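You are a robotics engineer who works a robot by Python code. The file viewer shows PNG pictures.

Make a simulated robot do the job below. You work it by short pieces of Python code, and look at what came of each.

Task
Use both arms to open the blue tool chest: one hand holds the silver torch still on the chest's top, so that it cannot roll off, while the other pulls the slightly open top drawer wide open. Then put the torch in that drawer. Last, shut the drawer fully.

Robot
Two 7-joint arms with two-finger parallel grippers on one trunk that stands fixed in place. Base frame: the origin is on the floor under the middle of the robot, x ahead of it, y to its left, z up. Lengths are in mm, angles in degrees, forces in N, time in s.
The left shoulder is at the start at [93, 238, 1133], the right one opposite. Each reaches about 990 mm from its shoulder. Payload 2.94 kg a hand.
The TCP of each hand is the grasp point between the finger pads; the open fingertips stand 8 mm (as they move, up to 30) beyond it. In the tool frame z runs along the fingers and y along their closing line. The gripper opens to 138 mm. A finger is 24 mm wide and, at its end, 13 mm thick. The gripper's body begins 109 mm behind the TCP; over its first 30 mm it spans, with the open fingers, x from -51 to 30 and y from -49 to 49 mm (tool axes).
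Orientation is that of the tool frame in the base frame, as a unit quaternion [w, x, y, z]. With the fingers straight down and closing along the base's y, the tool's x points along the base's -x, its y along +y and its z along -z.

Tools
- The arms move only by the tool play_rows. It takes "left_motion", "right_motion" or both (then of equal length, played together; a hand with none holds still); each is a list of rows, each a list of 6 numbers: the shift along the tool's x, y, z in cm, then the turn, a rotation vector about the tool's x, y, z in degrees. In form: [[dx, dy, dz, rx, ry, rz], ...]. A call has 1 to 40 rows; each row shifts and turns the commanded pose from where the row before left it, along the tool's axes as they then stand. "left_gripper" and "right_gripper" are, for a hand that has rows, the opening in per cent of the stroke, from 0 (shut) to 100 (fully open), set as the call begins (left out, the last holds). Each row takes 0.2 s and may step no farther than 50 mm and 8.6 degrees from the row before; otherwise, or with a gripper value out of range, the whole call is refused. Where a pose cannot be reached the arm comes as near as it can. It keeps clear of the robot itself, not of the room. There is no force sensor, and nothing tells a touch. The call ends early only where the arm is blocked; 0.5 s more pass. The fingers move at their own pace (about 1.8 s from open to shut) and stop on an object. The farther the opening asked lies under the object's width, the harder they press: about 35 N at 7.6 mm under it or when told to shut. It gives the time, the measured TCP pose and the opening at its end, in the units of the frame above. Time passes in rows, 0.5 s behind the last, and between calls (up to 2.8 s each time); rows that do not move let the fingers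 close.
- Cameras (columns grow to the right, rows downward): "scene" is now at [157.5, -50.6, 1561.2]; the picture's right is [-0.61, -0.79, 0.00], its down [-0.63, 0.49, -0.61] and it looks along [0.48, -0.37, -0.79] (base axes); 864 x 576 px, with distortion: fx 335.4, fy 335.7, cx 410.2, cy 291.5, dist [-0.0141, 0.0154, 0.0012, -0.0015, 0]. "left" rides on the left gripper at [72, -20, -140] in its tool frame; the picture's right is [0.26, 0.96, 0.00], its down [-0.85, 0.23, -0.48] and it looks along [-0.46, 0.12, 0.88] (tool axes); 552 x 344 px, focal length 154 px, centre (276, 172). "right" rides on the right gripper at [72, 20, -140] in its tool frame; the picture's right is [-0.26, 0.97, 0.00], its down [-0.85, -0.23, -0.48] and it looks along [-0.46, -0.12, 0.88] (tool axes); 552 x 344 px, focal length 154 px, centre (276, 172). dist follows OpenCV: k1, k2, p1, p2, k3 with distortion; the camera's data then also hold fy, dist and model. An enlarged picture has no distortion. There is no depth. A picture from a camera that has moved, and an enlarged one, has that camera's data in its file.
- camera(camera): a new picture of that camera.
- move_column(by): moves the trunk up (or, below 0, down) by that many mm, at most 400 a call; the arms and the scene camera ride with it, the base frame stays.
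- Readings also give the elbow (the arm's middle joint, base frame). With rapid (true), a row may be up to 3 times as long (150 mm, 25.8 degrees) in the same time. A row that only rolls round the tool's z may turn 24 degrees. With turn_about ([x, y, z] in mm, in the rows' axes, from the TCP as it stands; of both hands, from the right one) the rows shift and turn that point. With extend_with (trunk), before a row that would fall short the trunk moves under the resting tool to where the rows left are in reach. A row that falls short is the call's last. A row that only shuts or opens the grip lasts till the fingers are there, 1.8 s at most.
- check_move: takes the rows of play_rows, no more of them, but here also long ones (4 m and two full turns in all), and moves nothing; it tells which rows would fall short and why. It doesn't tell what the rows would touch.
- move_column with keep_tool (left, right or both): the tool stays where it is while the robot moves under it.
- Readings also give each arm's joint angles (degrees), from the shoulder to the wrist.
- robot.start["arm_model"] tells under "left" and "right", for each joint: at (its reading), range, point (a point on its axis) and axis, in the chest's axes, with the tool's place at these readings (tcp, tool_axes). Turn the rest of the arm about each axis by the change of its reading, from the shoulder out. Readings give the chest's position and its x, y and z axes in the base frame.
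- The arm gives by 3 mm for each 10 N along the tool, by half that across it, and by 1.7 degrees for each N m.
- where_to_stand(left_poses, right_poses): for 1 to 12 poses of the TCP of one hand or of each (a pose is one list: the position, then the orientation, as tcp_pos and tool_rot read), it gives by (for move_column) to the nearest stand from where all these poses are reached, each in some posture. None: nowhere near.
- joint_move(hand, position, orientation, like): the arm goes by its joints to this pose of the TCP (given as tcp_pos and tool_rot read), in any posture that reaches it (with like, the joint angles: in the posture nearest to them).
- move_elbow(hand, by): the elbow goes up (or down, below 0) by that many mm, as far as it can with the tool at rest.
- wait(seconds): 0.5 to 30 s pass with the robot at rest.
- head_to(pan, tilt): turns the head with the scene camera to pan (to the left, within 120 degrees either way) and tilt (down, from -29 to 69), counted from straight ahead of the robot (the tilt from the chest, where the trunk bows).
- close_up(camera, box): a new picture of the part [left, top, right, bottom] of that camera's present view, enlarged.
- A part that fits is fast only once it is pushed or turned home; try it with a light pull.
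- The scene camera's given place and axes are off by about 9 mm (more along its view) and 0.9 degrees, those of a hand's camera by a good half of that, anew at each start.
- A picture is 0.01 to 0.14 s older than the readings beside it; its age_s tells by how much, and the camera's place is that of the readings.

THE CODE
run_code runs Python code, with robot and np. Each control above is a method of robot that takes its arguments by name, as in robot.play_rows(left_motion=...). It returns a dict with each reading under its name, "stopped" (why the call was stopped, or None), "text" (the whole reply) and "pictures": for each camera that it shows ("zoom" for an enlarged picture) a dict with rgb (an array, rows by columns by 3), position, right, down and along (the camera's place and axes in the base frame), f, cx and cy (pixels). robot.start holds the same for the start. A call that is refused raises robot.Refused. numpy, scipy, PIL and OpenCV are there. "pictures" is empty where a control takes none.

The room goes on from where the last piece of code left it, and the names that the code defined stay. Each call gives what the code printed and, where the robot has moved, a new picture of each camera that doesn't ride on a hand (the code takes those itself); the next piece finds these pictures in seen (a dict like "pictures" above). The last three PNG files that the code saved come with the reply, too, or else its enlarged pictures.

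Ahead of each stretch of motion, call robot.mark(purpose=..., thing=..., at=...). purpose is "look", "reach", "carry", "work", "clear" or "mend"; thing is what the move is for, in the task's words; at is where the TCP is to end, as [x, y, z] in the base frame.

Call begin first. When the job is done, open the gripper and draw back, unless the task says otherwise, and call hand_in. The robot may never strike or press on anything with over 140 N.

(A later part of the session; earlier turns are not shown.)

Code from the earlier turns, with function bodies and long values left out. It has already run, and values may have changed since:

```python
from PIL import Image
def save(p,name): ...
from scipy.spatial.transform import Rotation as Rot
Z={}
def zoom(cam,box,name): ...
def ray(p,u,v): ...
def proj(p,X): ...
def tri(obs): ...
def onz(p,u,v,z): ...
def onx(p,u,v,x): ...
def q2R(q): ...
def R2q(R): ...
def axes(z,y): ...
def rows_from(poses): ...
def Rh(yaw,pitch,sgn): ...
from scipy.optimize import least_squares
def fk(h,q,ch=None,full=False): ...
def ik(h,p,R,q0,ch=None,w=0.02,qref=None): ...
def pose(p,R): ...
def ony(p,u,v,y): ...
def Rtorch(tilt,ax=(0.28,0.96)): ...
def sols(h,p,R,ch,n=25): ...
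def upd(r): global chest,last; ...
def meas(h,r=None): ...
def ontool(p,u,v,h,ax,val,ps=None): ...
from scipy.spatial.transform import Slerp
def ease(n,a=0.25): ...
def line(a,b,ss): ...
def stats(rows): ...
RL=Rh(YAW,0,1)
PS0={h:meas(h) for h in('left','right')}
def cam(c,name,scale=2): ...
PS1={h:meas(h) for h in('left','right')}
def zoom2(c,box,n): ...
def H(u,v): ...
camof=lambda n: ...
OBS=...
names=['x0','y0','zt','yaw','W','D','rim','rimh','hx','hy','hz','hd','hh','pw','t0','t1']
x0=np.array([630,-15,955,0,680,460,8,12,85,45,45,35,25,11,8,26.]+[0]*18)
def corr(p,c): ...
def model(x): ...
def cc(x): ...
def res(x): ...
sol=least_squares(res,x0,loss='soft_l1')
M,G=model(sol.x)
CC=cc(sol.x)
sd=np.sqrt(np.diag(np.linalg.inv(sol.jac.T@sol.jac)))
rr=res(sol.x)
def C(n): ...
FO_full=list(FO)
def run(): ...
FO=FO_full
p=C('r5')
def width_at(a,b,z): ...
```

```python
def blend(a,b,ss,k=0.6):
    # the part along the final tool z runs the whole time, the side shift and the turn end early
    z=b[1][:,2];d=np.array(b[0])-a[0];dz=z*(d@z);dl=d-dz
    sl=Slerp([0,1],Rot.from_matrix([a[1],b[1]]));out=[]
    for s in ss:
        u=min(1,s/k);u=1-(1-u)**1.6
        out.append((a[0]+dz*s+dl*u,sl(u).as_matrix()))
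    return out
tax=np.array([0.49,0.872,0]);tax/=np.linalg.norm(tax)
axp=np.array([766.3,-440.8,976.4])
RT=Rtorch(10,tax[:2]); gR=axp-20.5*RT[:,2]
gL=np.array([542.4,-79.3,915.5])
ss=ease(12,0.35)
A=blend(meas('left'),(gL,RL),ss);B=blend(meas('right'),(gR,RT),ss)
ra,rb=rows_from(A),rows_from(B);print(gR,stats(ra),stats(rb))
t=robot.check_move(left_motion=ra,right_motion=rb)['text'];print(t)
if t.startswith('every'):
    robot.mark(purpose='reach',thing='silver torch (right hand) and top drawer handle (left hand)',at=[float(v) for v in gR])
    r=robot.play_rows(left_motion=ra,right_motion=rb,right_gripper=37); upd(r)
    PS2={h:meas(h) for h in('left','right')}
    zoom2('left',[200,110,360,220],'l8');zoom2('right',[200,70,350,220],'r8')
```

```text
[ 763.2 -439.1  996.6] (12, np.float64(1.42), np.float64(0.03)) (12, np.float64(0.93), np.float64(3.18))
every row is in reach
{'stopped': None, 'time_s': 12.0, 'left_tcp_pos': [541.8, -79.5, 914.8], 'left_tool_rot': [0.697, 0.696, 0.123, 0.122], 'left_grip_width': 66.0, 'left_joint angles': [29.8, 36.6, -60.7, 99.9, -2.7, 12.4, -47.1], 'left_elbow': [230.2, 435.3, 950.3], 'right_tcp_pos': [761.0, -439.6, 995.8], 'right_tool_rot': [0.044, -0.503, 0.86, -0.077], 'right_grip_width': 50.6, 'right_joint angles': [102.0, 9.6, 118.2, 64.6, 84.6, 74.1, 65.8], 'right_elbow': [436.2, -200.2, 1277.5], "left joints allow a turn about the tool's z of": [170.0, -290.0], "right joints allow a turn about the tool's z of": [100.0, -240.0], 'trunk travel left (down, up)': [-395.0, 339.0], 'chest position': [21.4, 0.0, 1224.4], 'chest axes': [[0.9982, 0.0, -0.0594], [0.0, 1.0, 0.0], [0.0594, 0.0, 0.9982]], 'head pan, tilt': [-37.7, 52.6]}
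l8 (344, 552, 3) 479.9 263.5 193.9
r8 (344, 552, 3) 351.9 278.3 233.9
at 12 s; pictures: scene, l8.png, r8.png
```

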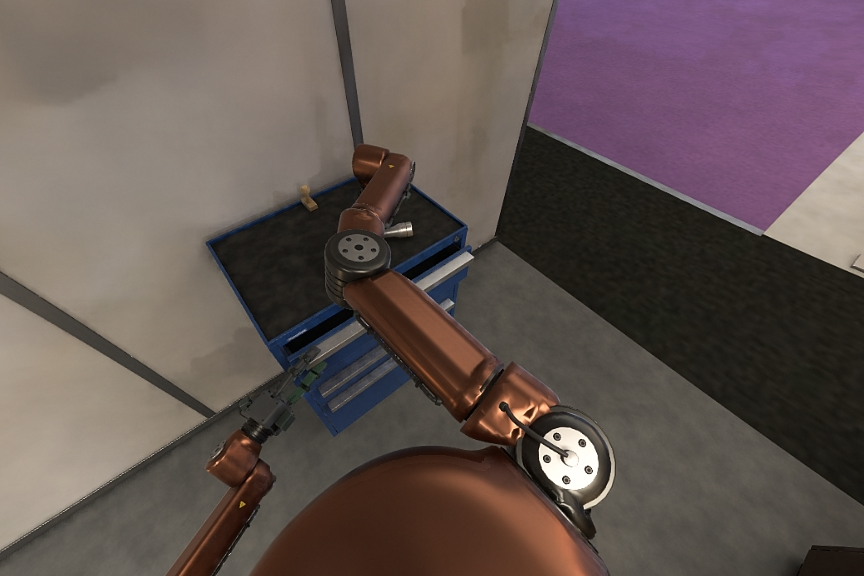

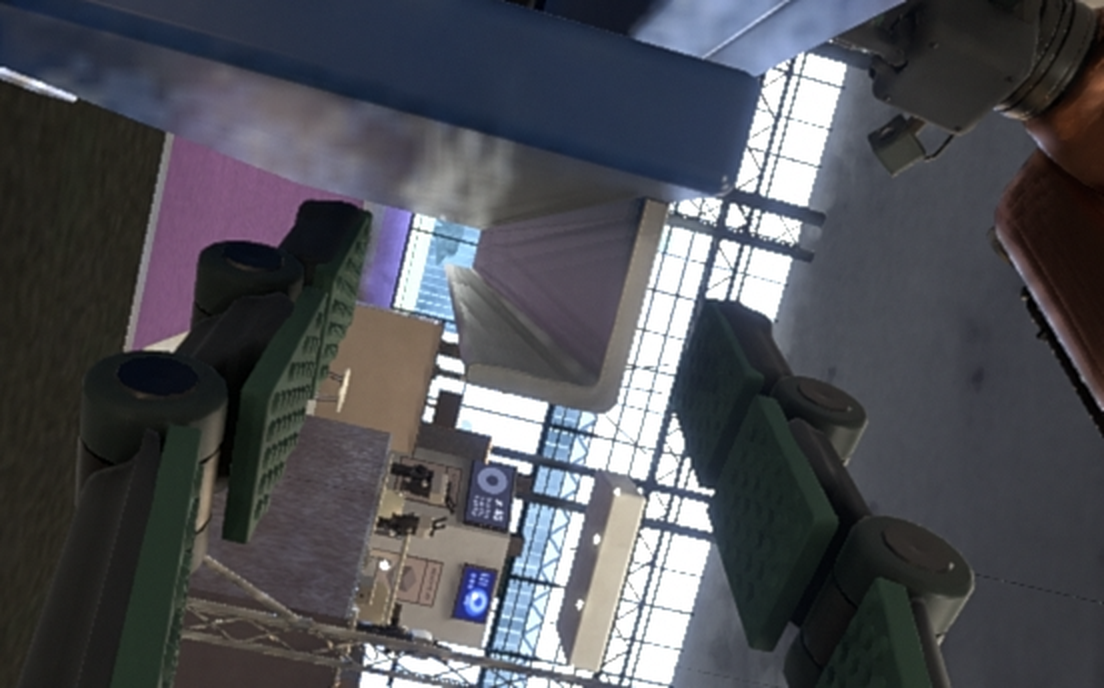

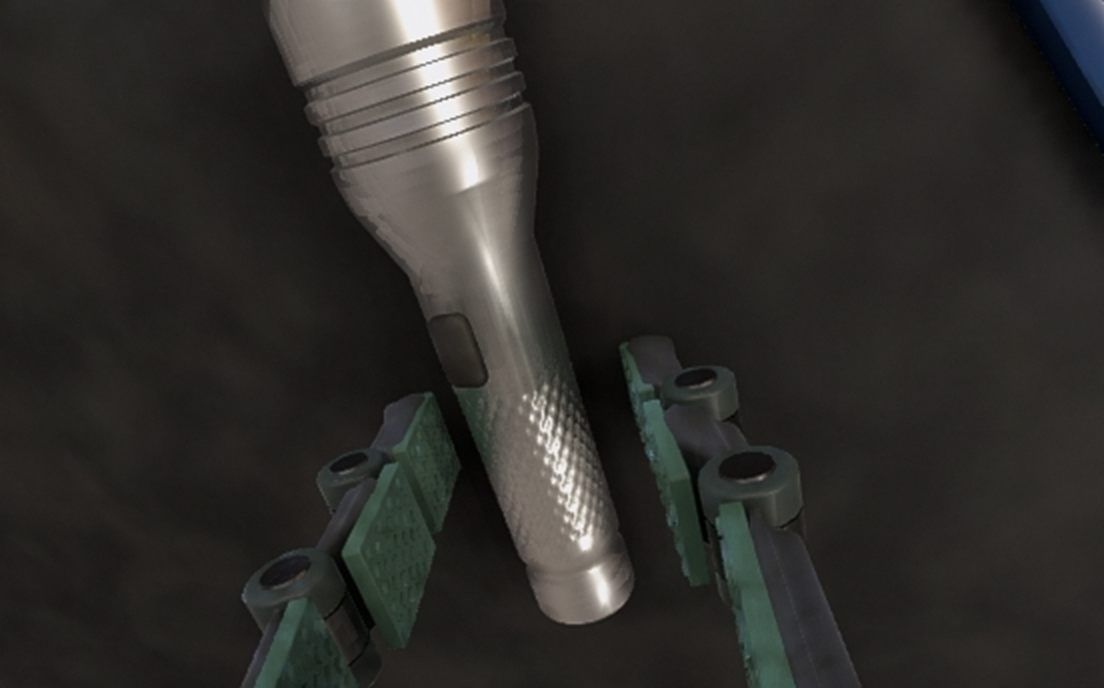

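```python
p=C('r8');pp,R=PS2['right']
def cyl(p,a,b,D):
    o,d1=ray(p,*H(*a));o,d2=ray(p,*H(*b));dm=(d1+d2)/np.linalg.norm(d1+d2);t=D/2/np.sin(np.arccos(d1@d2)/2)
    return o+t*dm
for a,b in (((412,287),(543,258)),((459,400),(574,372)),((521,556),(619,528))):
    X=cyl(p,a,b,30);print(X,R.T@(X-pp))
print('button',tri([(C('r5'),*H(513,390)),(C('l3'),314,214),(p,*H(455,350))]))
b=tri([(C('r5'),*H(516,422)),(p,*H(470,388))]);print(b,R.T@(b[0]-pp))
print('tips',ontool(p,*H(434,393),'right',1,-25.3),ontool(p,*H(461,467),'right',1,-25.3),ontool(p,*H(620,347),'right',0,11.5))
p=C('l8');pp,R=PS2['left']
for k,uv in (('hLtf',(611,415)),('hLbf',(463,381)),('hLtb',(668,203))):
    X=ony(p,*H(*uv),-59.3);print(k,X,R.T@(X-pp))
```

```text
[ 744.6 -479.4  982.9] [42.6 -2.9 13.7]
[ 761.4 -453.   975.7] [11.5 -3.2 21. ]
[ 787.5 -406.8  970.8] [-41.6  -2.5  25.7]
button (array([ 757.6, -470.4,  993.1]), [0.9, 0.1, 0.8])
(array([ 760.9, -462.3,  995.1]), [0.6, 0.6]) [ 19.8 -10.7   2.7]
tips [ 13.6 -25.3  24.9] [ -8.8 -25.3  24.4] [11.5 24.5 30.6]
hLtf [541.6 -59.3 928.5] [  6.7  13.7 -19. ]
hLbf [541.4 -59.3 905.1] [  6.5  -9.7 -19.1]
hLtb [574.7 -59.3 928.5] [37.8 13.8 -7.7]
at 12 s; pictures: none, as the robot has not moved
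```

```python
robot.mark(purpose='work',thing='hold the silver torch still and grip the top drawer handle',at=[763,-441,995])
z6=[0.0]*6
r=robot.play_rows(left_motion=[[0,0.16,0,0,0,0]]+[z6]*4,right_motion=[[0,-0.24,0.1,0,0,0]]+[z6]*4,left_gripper=0,right_gripper=0); upd(r)
PS3={h:meas(h) for h in('left','right')}
zoom2('left',[200,110,360,220],'l9');zoom2('right',[200,70,350,220],'r9')
```

```text
{'stopped': None, 'time_s': 13.4, 'left_tcp_pos': [541.7, -79.5, 915.3], 'left_tool_rot': [0.695, 0.697, 0.124, 0.121], 'left_grip_width': 24.1, 'left_joint angles': [29.9, 36.7, -60.7, 100.1, -2.8, 12.2, -46.9], 'left_elbow': [230.2, 435.3, 950.3], 'right_tcp_pos': [764.3, -441.6, 995.3], 'right_tool_rot': [0.044, -0.503, 0.86, -0.076], 'right_grip_width': 29.1, 'right_joint angles': [101.6, 10.2, 118.1, 63.3, 84.5, 74.3, 66.5], 'right_elbow': [436.2, -206.0, 1276.8], "left joints allow a turn about the tool's z of": [170.0, -290.0], "right joints allow a turn about the tool's z of": [100.0, -240.0], 'trunk travel left (down, up)': [-395.0, 339.0], 'chest position': [21.6, -0.2, 1224.4], 'chest axes': [[0.9982, 0.0, -0.0597], [0.0, 1.0, 0.0002], [0.0597, -0.0002, 0.9982]], 'head pan, tilt': [-37.7, 52.6]}
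l9 (344, 552, 3) 479.9 263.5 193.9
r9 (344, 552, 3) 351.9 278.3 233.9
at 13 s; pictures: scene, l9.png, r9.png
```

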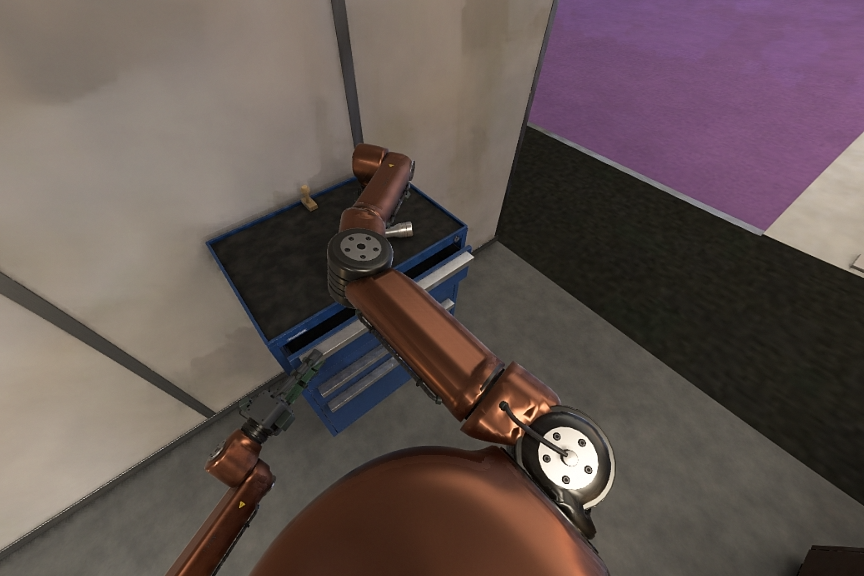

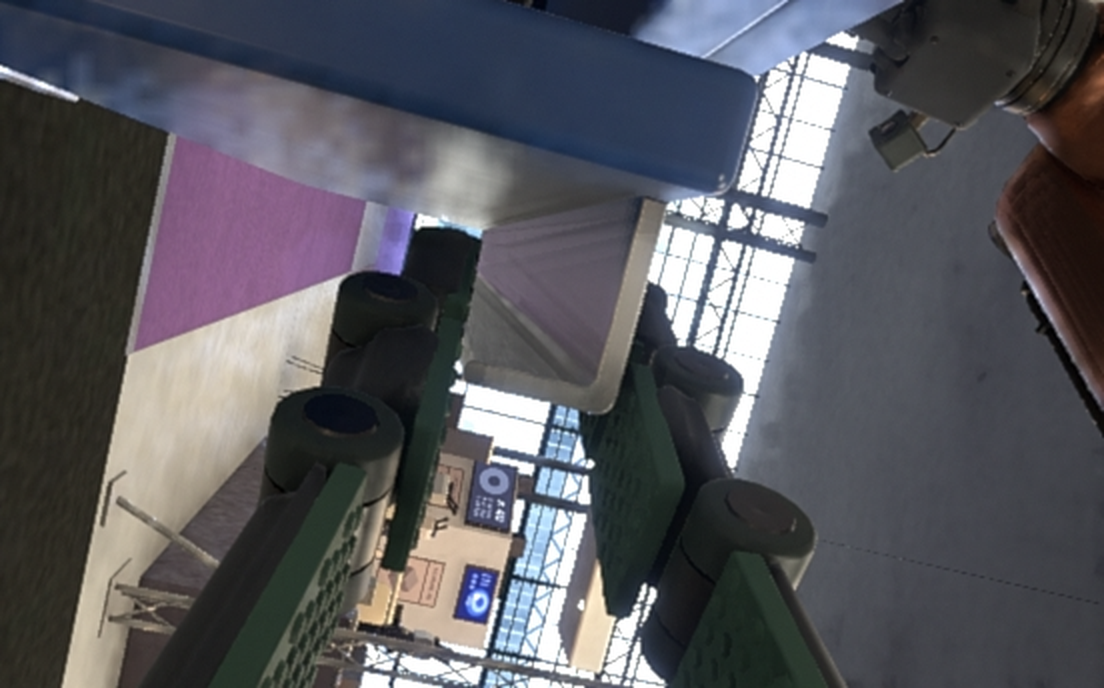

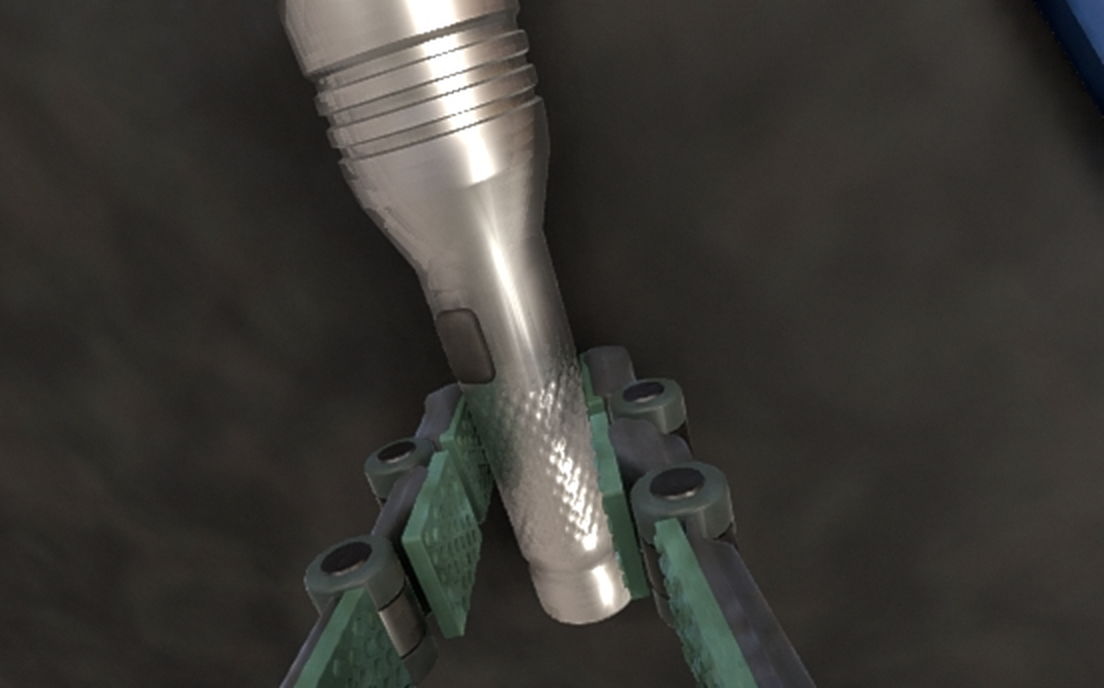

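```python
pdir=np.array([-1,-0.002,0]);pL0=PS3['left'][0].copy()
RLm=PS3['left'][1]
def straight(h,d,n,a=0.3):
    p,R=meas(h);return rows_from([(p+np.array(d)*s,R) for s in ease(n,a)])
ra=straight('left',pdir*200,14);print(stats(ra))
t=robot.check_move(left_motion=ra)['text'];print(t)
if t.startswith('every'):
    robot.mark(purpose='work',thing='pull the top drawer wide open',at=[float(v) for v in pL0+pdir*200])
    r=robot.play_rows(left_motion=ra); upd(r)
    zoom2('left',[200,110,360,220],'l10');cam('left','L2');cam('right','R2')
```

```text
(14, np.float64(1.95), np.float64(0.0))
every row is in reach
{'stopped': None, 'time_s': 16.6, 'left_tcp_pos': [346.0, -78.5, 916.3], 'left_tool_rot': [0.693, 0.698, 0.127, 0.128], 'left_grip_width': 24.1, 'left_joint angles': [4.8, 38.8, -62.4, 124.2, -18.6, 0.5, -53.7], 'left_elbow': [67.6, 461.2, 911.7], 'right_tcp_pos': [764.5, -441.2, 995.3], 'right_tool_rot': [0.044, -0.503, 0.86, -0.077], 'right_grip_width': 29.1, 'right_joint angles': [101.6, 10.2, 118.1, 63.3, 84.5, 74.3, 66.4], 'right_elbow': [436.2, -206.0, 1276.8], "left joints allow a turn about the tool's z of": [170.0, -320.0], 'trunk travel left (down, up)': [-395.0, 339.0], 'chest position': [21.8, 0.2, 1224.4], 'chest axes': [[0.9982, 0.0001, -0.0597], [-0.0001, 1.0, -0.0002], [0.0597, 0.0002, 0.9982]], 'head pan, tilt': [-37.7, 52.6]}
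l10 (344, 552, 3) 479.9 263.5 193.9
at 17 s; pictures: scene, l10.png, L2.png, R2.png
```

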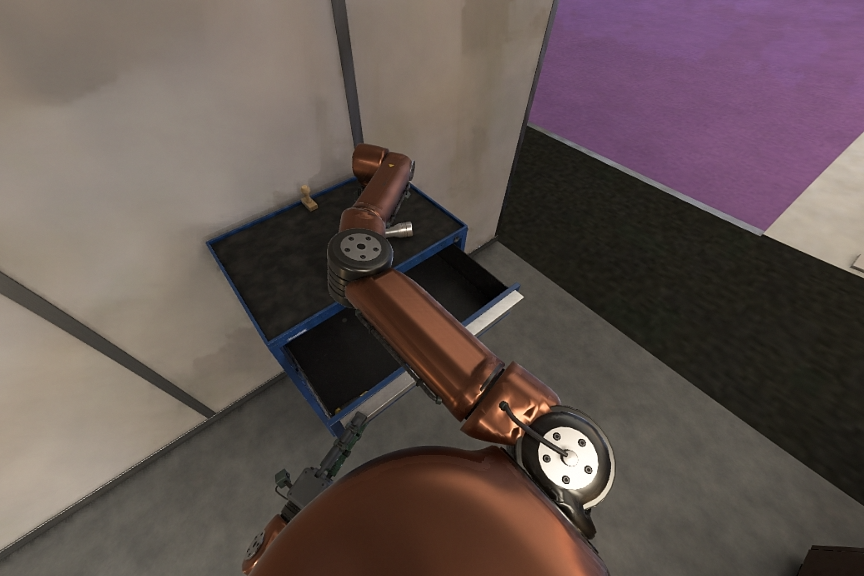

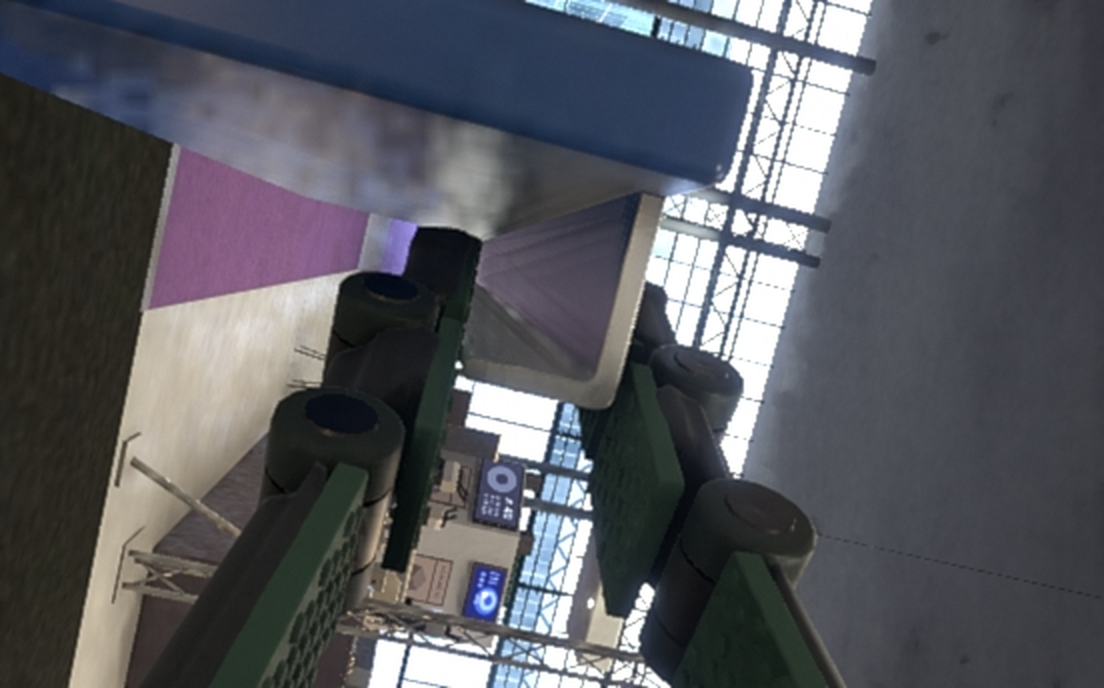

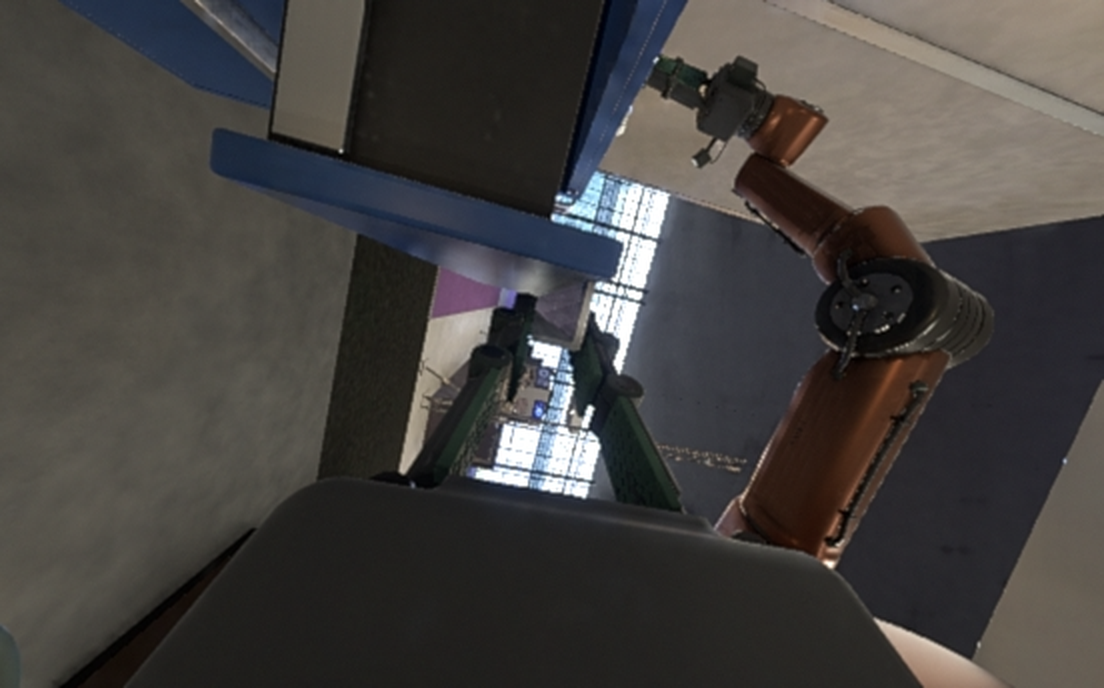

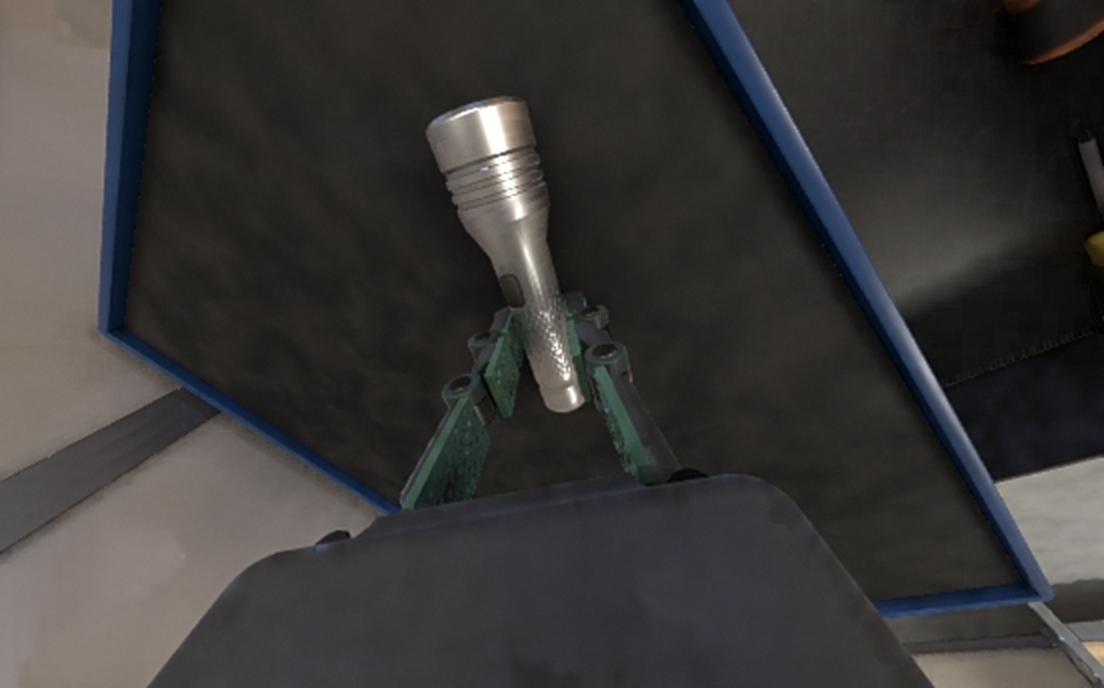

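```python
def bright(n,g=0.5,scale=1):
    a=Z[n]['rgb'].astype(float)/255;im=Image.fromarray((255*a**g).astype(np.uint8))
    if scale!=1: im=im.resize((im.width*scale,im.height*scale),Image.LANCZOS)
    im.save(n+'.png')
zoom('scene',[260,295,440,445],'s9');bright('s9')
zoom('scene',[390,220,540,345],'s10');bright('s10')
zoom('right',[352,0,552,220],'r10');bright('r10',0.5,2)
```

```text
s9 (576, 864, 3) 1287.3 662.8 -13.2
s10 (576, 864, 3) 1541.7 178.6 329.9
r10 (344, 552, 3) 240.0 120.4 268.9
at 17 s; pictures: s9.png, s10.png, r10.png
```

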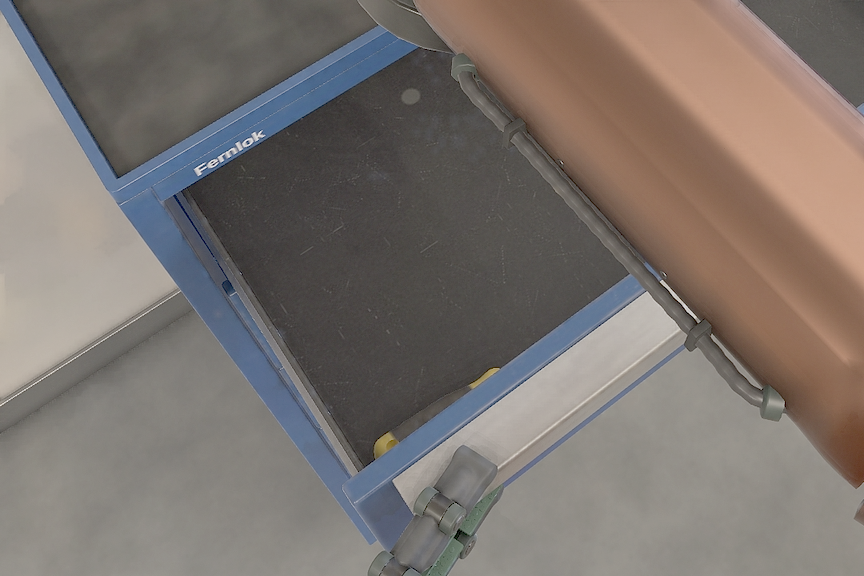

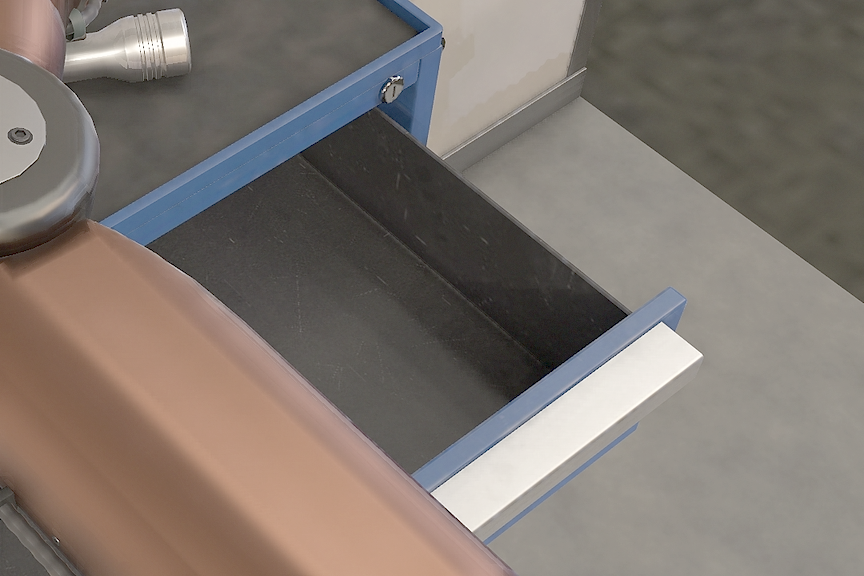

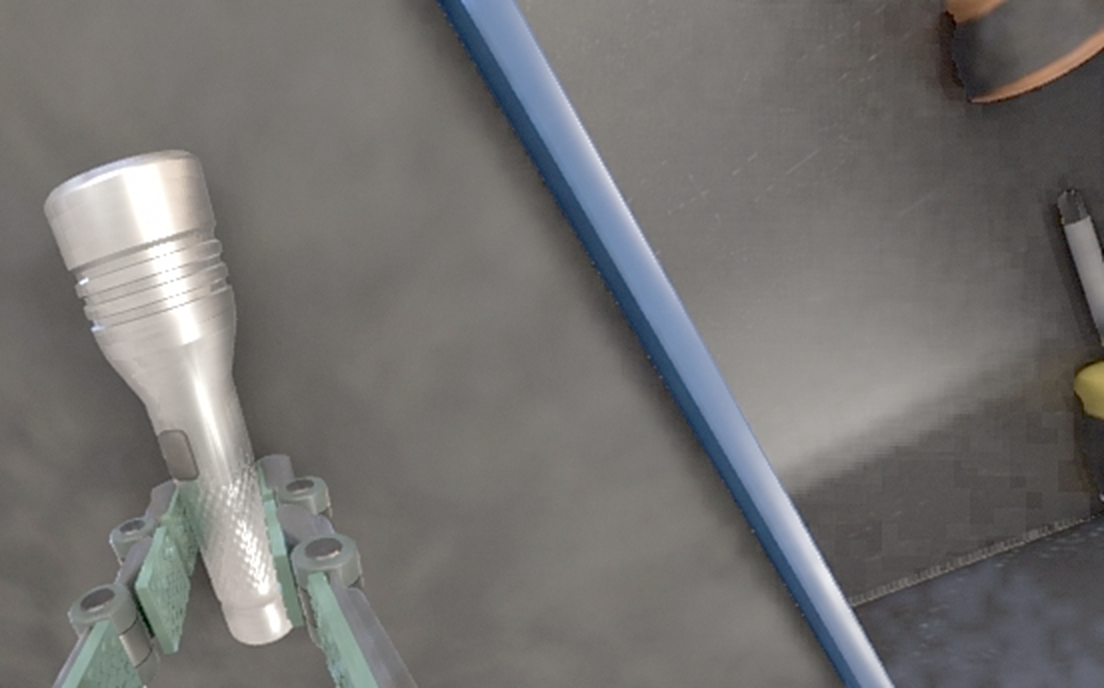

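```python
robot.mark(purpose='work',thing='pull the top drawer wide open',at=[266.0,-79.5,916.0])
dl=RLm.T@pdir
row=[float(v) for v in dl*1.0]+[0,0,0]
pulled=200
for i in range(4):
    xb=last['left_tcp_pos'][0]
    r=robot.play_rows(left_motion=[row,row]);last=r;pulled+=20
    mv=xb-r['left_tcp_pos'][0]
    print(r['time_s'],r['stopped'],r['left_tcp_pos'],r['left_tool_rot'],r['left_grip_width'],'moved',round(mv,1),'lag',round(r['left_tcp_pos'][0]-(pL0[0]-pulled),1),r['right_tcp_pos'])
    if r['stopped'] or mv<17.3: break
upd(r)
zoom2('left',[200,110,360,220],'l11');cam('left','L3')
```

```text
17.4 None [325.5, -79.6, 916.7] [0.694, 0.697, 0.127, 0.129] 24.1 moved 20.5 lag 3.8 [764.1, -441.3, 995.7]
18.2 None [303.3, -79.0, 916.6] [0.694, 0.697, 0.126, 0.128] 24.1 moved 22.2 lag 1.6 [764.0, -441.2, 995.4]
19.1 None [282.7, -78.0, 916.1] [0.694, 0.697, 0.125, 0.128] 24.1 moved 20.6 lag 1.0 [763.9, -441.2, 995.4]
19.9 None [265.3, -79.9, 916.2] [0.694, 0.697, 0.125, 0.128] 24.1 moved 17.4 lag 3.6 [763.9, -441.1, 995.5]
{'stopped': None, 'time_s': 19.9, 'left_tcp_pos': [265.3, -79.9, 916.2], 'left_tool_rot': [0.694, 0.697, 0.125, 0.128], 'left_grip_width': 24.1, 'left_joint angles': [-6.1, 39.3, -65.4, 129.4, -25.7, 0.3, -58.0], 'left_elbow': [-3.7, 465.1, 919.4], 'right_tcp_pos': [763.9, -441.1, 995.5], 'right_tool_rot': [0.044, -0.503, 0.86, -0.076], 'right_grip_width': 29.1, 'right_joint angles': [101.7, 10.1, 118.1, 63.5, 84.6, 74.3, 66.3], 'right_elbow': [436.3, -207.3, 1279.0], "left joints allow a turn about the tool's z of": [130.0, -180.0], 'trunk travel left (down, up)': [-395.0, 339.0], 'chest position': [22.2, -0.0, 1223.4], 'chest axes': [[0.9982, 0.0, -0.0598], [0.0, 1.0, -0.0002], [0.0598, 0.0002, 0.9982]], 'head pan, tilt': [-37.7, 52.6]}
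l11 (344, 552, 3) 479.9 263.5 193.9
at 20 s; pictures: scene, l11.png, L3.png
```

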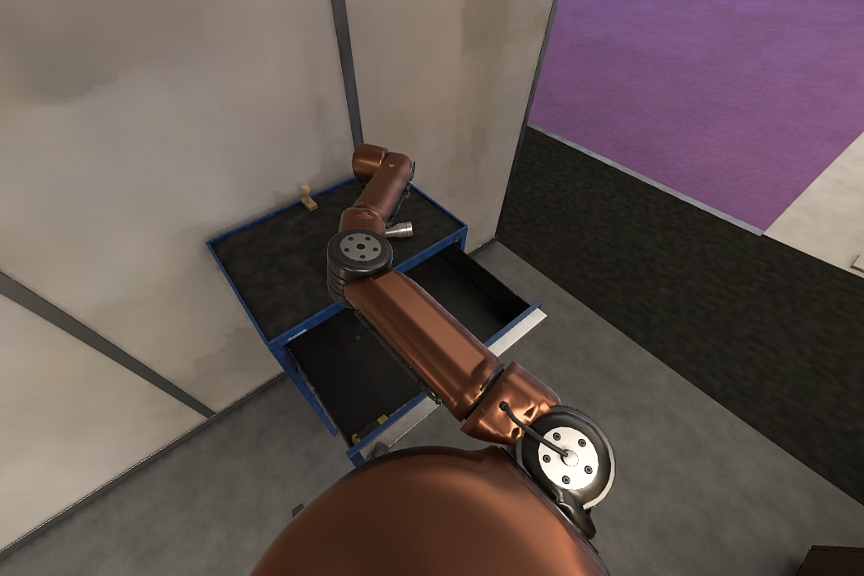

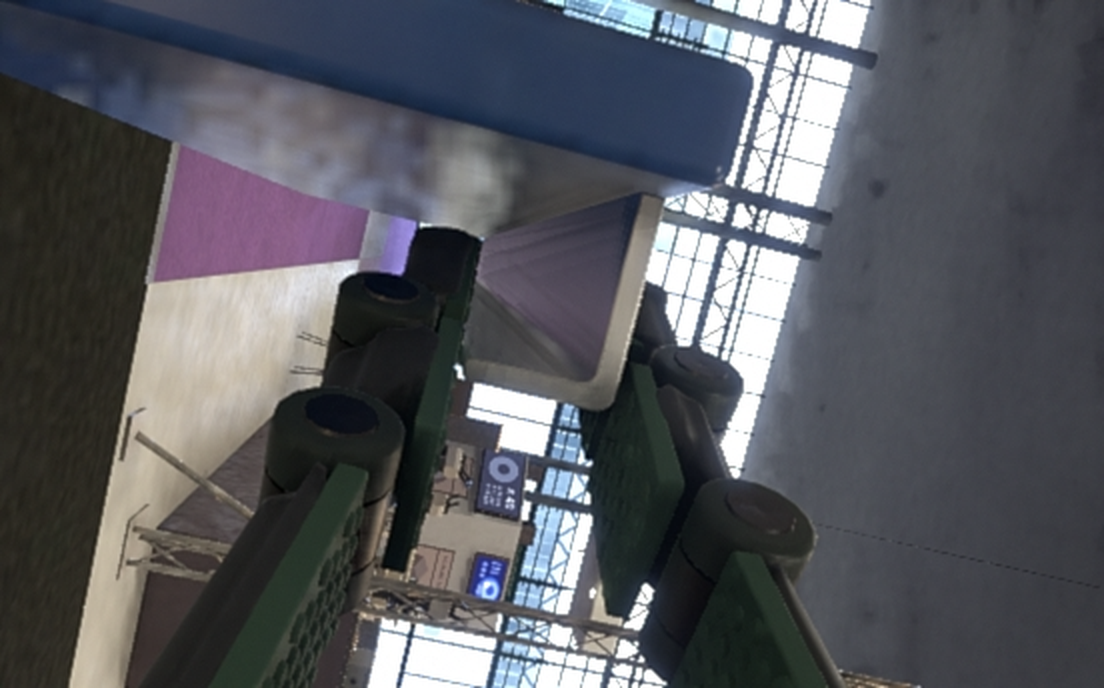

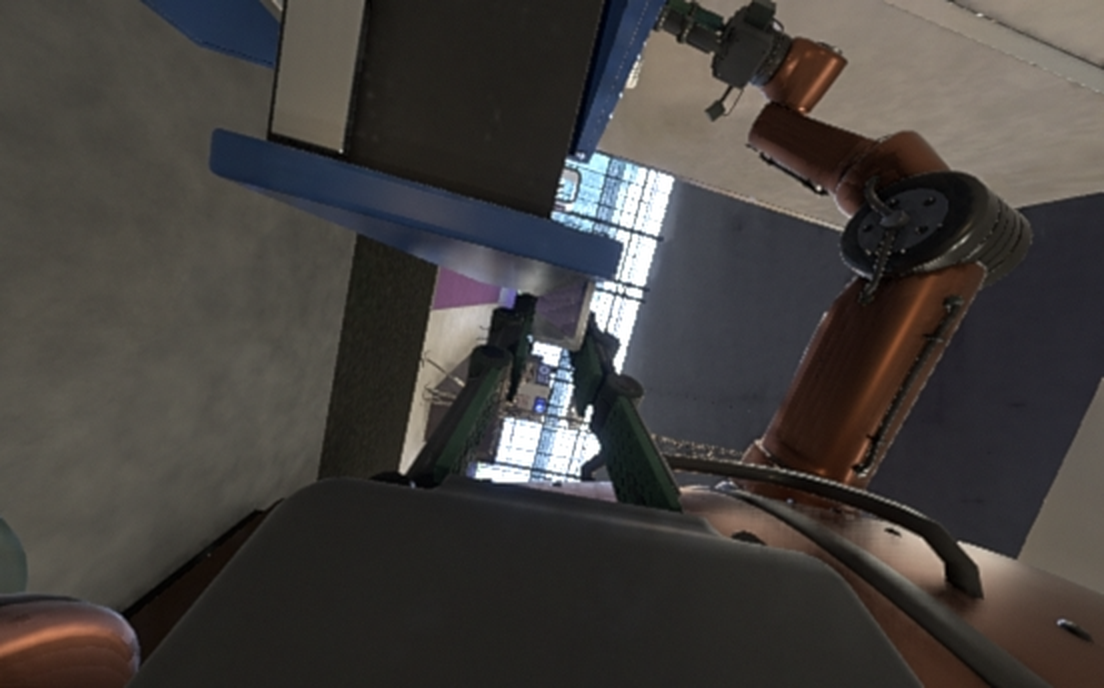

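```python
PS4={h:meas(h) for h in('left','right')}
zoom('scene',[265,300,455,470],'s11');bright('s11')
zoom('scene',[395,225,560,365],'s12');bright('s12')
zoom('right',[352,0,552,220],'r11');bright('r11',0.5,2)
```

```text
s11 (576, 864, 3) 1135.3 601.5 -28.6
s12 (576, 864, 3) 1375.2 154.3 274.1
r11 (344, 552, 3) 240.0 120.4 268.9
at 20 s; pictures: s11.png, s12.png, r11.png
```

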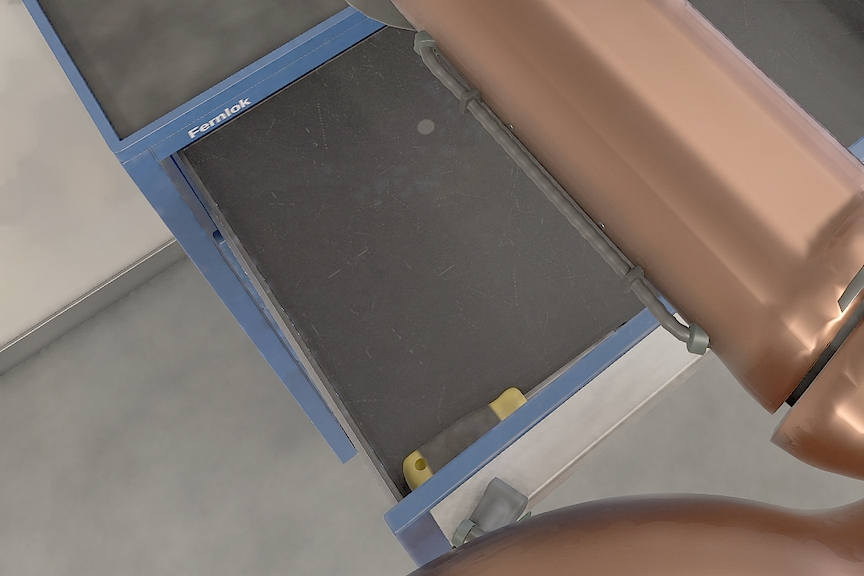

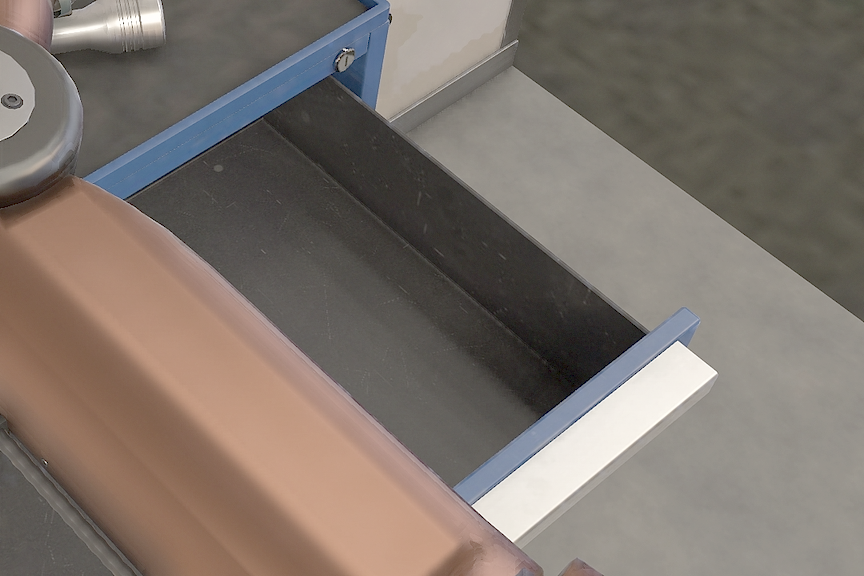

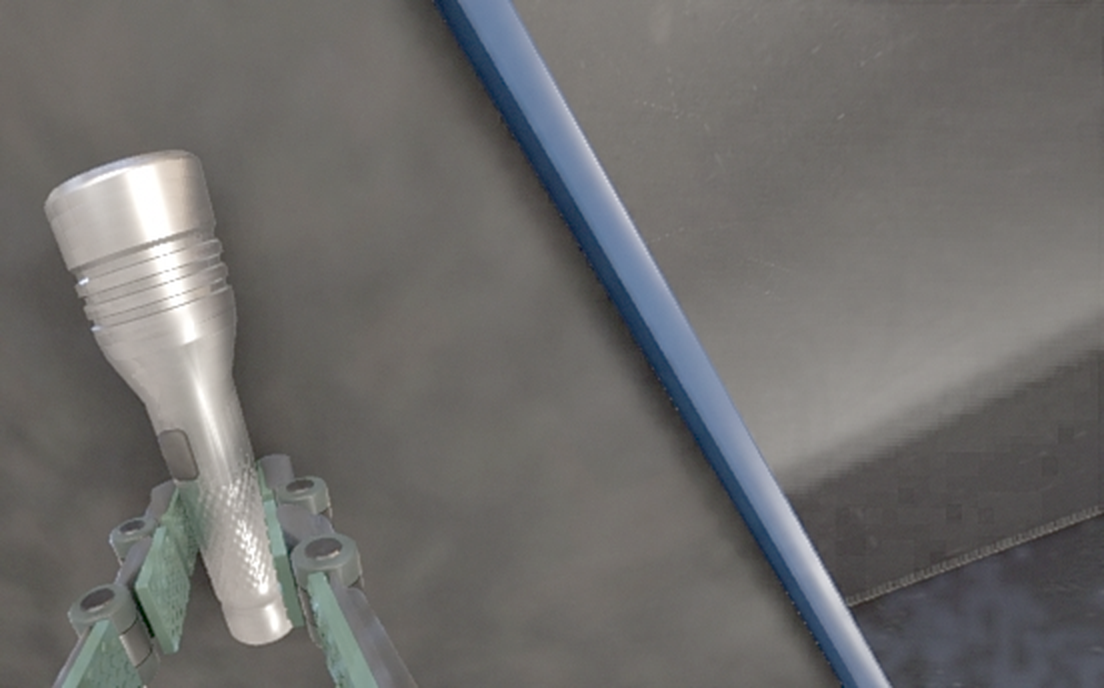

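```python
p=C('s12')
print('drawer front top right',onz(p,686,307,930),'handle tip',onz(p,718,374,927.5))
# wall top from left camera picture l6 (side wall's outer face ~ y=-45)
for y in (-42,-48): print('wall top',ony(C('l6'),*H(684,200),y),ony(C('l6'),*H(652,343),y),'front bottom',ony(C('l6'),*H(183,272),-35),'front top',ony(C('l6'),*H(755,425),-35))
for z in (895,900,905): print('right wall top at',z,onz(p,400,130,z),onz(p,640,328,z))
for y in (-648,-652,-656): print('floor edge at y',y,ony(p,270,124,y),ony(p,404,240,y),ony(p,545,361,y))
pr_=C('r11')
for y in (-44,-48,-52): print('left floor edge',y,ony(pr_,*H(860,600),y),ony(pr_,*H(1100,511),y))
# dot on the floor seen at two drawer positions
d=PS4['left'][0][0]-346.0
p9=dict(C('s9'));p9['position']=p9['position']+[d,0,0]
print('dot',tri([(p9,411,96),(C('s11'),425,127)]))
for z in (790,810): print('screwdriver',z,onz(C('s11'),412,468,z),onz(C('s11'),515,398,z),'orange thing',onz(C('r10'),*H(950,20),z)+[d,0,0],onz(C('r10'),*H(975,100),z)+[d,0,0],'tip',onz(C('r10'),*H(1070,190),z)+[d,0,0])
```

```text
drawer front top right [ 312.2 -664.1  930. ] handle tip [ 265.3 -638.8  927.5]
wall top [628.3 -42.  898.7] [592.2 -42.  899.7] front bottom [575.1 -35.  784.9] front top [577.9 -35.  930.6]
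wall top [630.9 -48.  899.2] [594.  -48.  900.3] front bottom [575.1 -35.  784.9] front top [577.9 -35.  930.6]
right wall top at 895 [ 572.2 -657.   895. ] [ 330.6 -653.2  895. ]
right wall top at 900 [ 569.2 -653.2  900. ] [ 329.1 -649.3  900. ]
right wall top at 905 [ 566.2 -649.3  905. ] [ 327.7 -645.5  905. ]
floor edge at y -648 [ 708.5 -648.   797.4] [ 540.2 -648.   795.6] [ 385.6 -648.   795. ]
floor edge at y -652 [ 712.6 -652.   791.4] [ 543.1 -652.   789.6] [ 387.6 -652.   789.1]
floor edge at y -656 [ 716.7 -656.   785.5] [ 546.1 -656.   783.7] [ 389.5 -656.   783.1]
left floor edge -44 [551.1 -44.  786.4] [436.  -44.  785.7]
left floor edge -48 [552.3 -48.  789.6] [438.2 -48.  788.9]
left floor edge -52 [553.5 -52.  792.9] [440.5 -52.  792.1]
dot (array([ 610.1, -235.4,  783.4]), [0.5, 0.5])
screwdriver 790 [367.4 -67.5 790. ] [ 361.1 -157.4  790. ] orange thing [ 359.8 -363.4  790. ] [ 359.6 -325.   790. ] tip [ 340.5 -258.2  790. ]
screwdriver 810 [361.4 -67.1 810. ] [ 355.3 -155.   810. ] orange thing [ 373.9 -370.1  810. ] [ 373.7 -334.   810. ] tip [ 355.7 -271.1  810. ]
at 20 s; pictures: none, as the robot has not moved
```

```python
from scipy.interpolate import BSpline
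def spl(ctrl,ss):
    ctrl=np.array(ctrl,float);k=min(3,len(ctrl)-1);n=len(ctrl)
    t=np.r_[[0]*k,np.linspace(0,1,n-k+1),[1]*k];b=BSpline(t,ctrl,k)
    u=np.linspace(0,1,600);X=b(u);L=np.r_[0,np.cumsum(np.linalg.norm(np.diff(X,axis=0),axis=1))]
    return b(np.interp(np.array(ss)*L[-1],L,u)),L[-1]
p0,R0=meas('right')
RD=axes([0,0,-1],[0,1,0])
pP=np.array([518,-480,893.])
ss=ease(24,0.3)
X,L=spl([p0,p0+[0,0,35],p0+[-25,-4,55],[640,-462,1052],[540,-478,1045],[518,-480,1000],pP],ss)
sl=Slerp([0,1],Rot.from_matrix([R0,RD]))
def sm(u): u=np.clip(u,0,1);return u*u*(3-2*u)
B=[(x,sl(sm((s-0.07)/0.7)).as_matrix()) for x,s in zip(X,ss)]
rb=rows_from(B);print(L,stats(rb))
q=np.array(last['right_joint angles'])
for p,R in B[::2]:
    q,e=ik('right',p,R,q);tail=p+R@[-58,0,19];head=p+R@[104,0,14]
    print(p,'tail',tail,'head',head,q.round(0),fk('right',q,None,True)[2][3].round(0))
print(robot.check_move(right_motion=rb+[[0,0,3.5,0,0,0]]*2)['text'])
```

```text
402.8940516567466 (24, np.float64(2.29), np.float64(7.47))
[ 763.9 -441.1  995.5] tail [ 795.2 -392.2  976.7] head [ 715.  -533.   981.8] [102.  10. 118.  63.  85.  74.  66.] [ 437. -206. 1277.]
[ 763.7 -441.1 1002.8] tail [ 795.  -392.2  984. ] head [ 714.8 -533.   989.1] [102.  10. 118.  63.  84.  75.  66.] [ 437. -205. 1281.]
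[ 760.  -441.7 1022.5] tail [ 791.3 -392.8 1003.8] head [ 711.1 -533.6 1008.8] [104.  10. 117.  65.  83.  76.  66.] [ 436. -202. 1292.]
[ 732.8 -446.2 1044.7] tail [ 766.4 -398.7 1026.2] head [ 679.6 -535.5 1030.6] [107.   8. 117.  73.  83.  77.  64.] [ 430. -183. 1310.]
[ 688.5 -453.7 1050.5] tail [ 729.2 -411.9 1032.5] head [ 621.1 -532.6 1035.1] [110.   5. 116.  83.  82.  78.  66.] [ 424. -161. 1320.]
[ 643.3 -461.3 1050.7] tail [ 692.4 -429.6 1033.1] head [ 558.9 -521.5 1034.4] [111.   4. 116.  91.  81.  80.  74.] [ 420. -148. 1325.]
[ 598.1 -468.6 1048. ] tail [ 653.3 -449.6 1030.2] head [ 501.  -505.  1031.8] [112.   3. 115.  99.  80.  82.  83.] [ 418. -142. 1329.]
[ 554.4 -475.4 1036.6] tail [ 612.2 -468.  1018.2] head [ 451.6 -489.6 1021.6] [112.   2. 115. 106.  80.  82.  89.] [ 417. -139. 1327.]
[ 527. -479. 1002.] tail [ 585.  -478.4  983.1] head [ 423.  -480.2  987.9] [110.   2. 117. 110.  83.  80.  91.] [ 421. -140. 1311.]
[ 520.  -479.8  957.3] tail [ 578.  -479.8  938.3] head [ 416.  -479.8  943.3] [106.   1. 121. 111.  87.  78.  90.] [ 425. -141. 1287.]
[ 518.3 -480.   920.5] tail [ 576.3 -480.   901.5] head [ 414.3 -480.   906.5] [103.   1. 123. 111.  91.  75.  89.] [ 427. -144. 1265.]
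[ 518.  -480.   900.3] tail [ 576.  -480.   881.3] head [ 414.  -480.   886.3] [102.   1. 125. 110.  93.  74.  89.] [ 428. -146. 1253.]
[ 518. -480.  893.] tail [ 576. -480.  874.] head [ 414. -480.  879.] [101.   0. 125. 110.  94.  74.  89.] [ 428. -147. 1249.]
every row is in reach
at 20 s; pictures: scene
```

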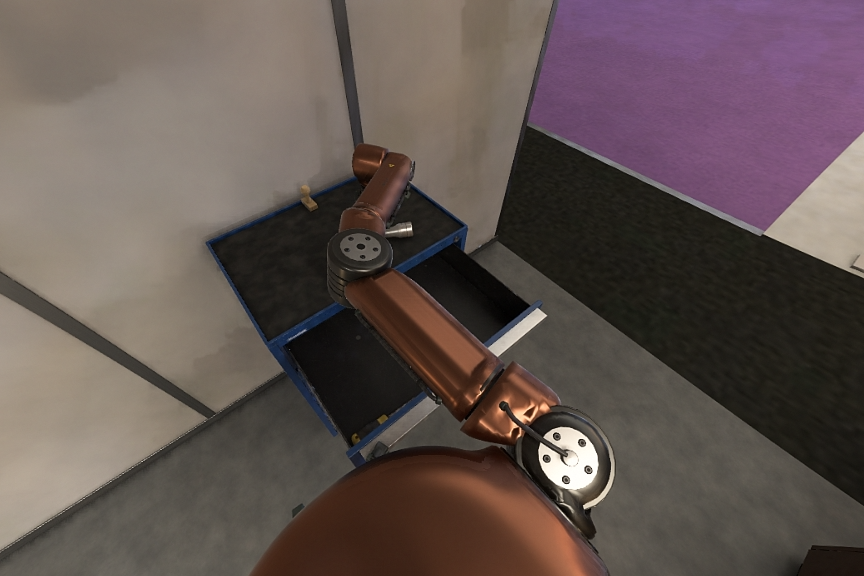

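```python
robot.mark(purpose='carry',thing='silver torch into the top drawer',at=[518.0,-480.0,826.0])
r=robot.play_rows(right_motion=rb); upd(r)
PS5={h:meas(h) for h in('left','right')}
zoom2('right',[200,70,350,220],'r12')
cam('right','R3');bright('R3',0.5,2)
zoom('scene',[330,225,560,420],'s13');bright('s13')
```

```text
{'stopped': None, 'time_s': 25.0, 'left_tcp_pos': [265.0, -79.9, 916.2], 'left_tool_rot': [0.694, 0.698, 0.123, 0.126], 'left_grip_width': 24.1, 'left_joint angles': [-5.9, 39.5, -65.6, 129.4, -24.2, 0.4, -59.3], 'left_elbow': [-2.3, 465.4, 917.9], 'right_tcp_pos': [519.3, -479.3, 893.0], 'right_tool_rot': [-0.002, -0.001, 1.0, 0.001], 'right_grip_width': 29.1, 'right_joint angles': [101.4, 0.8, 125.8, 109.8, 93.3, 73.2, 89.0], 'right_elbow': [428.7, -149.6, 1255.1], "right joints allow a turn about the tool's z of": [80.0, -260.0], 'trunk travel left (down, up)': [-395.0, 339.0], 'chest position': [21.6, 0.3, 1225.6], 'chest axes': [[0.9983, 0.0, -0.0591], [0.0, 1.0, -0.0001], [0.0591, 0.0001, 0.9983]], 'head pan, tilt': [-37.7, 52.6]}
r12 (344, 552, 3) 351.9 278.3 233.9
s13 (576, 864, 3) 987.7 328.3 196.8
at 25 s; pictures: scene, r12.png, R3.png, s13.png
```

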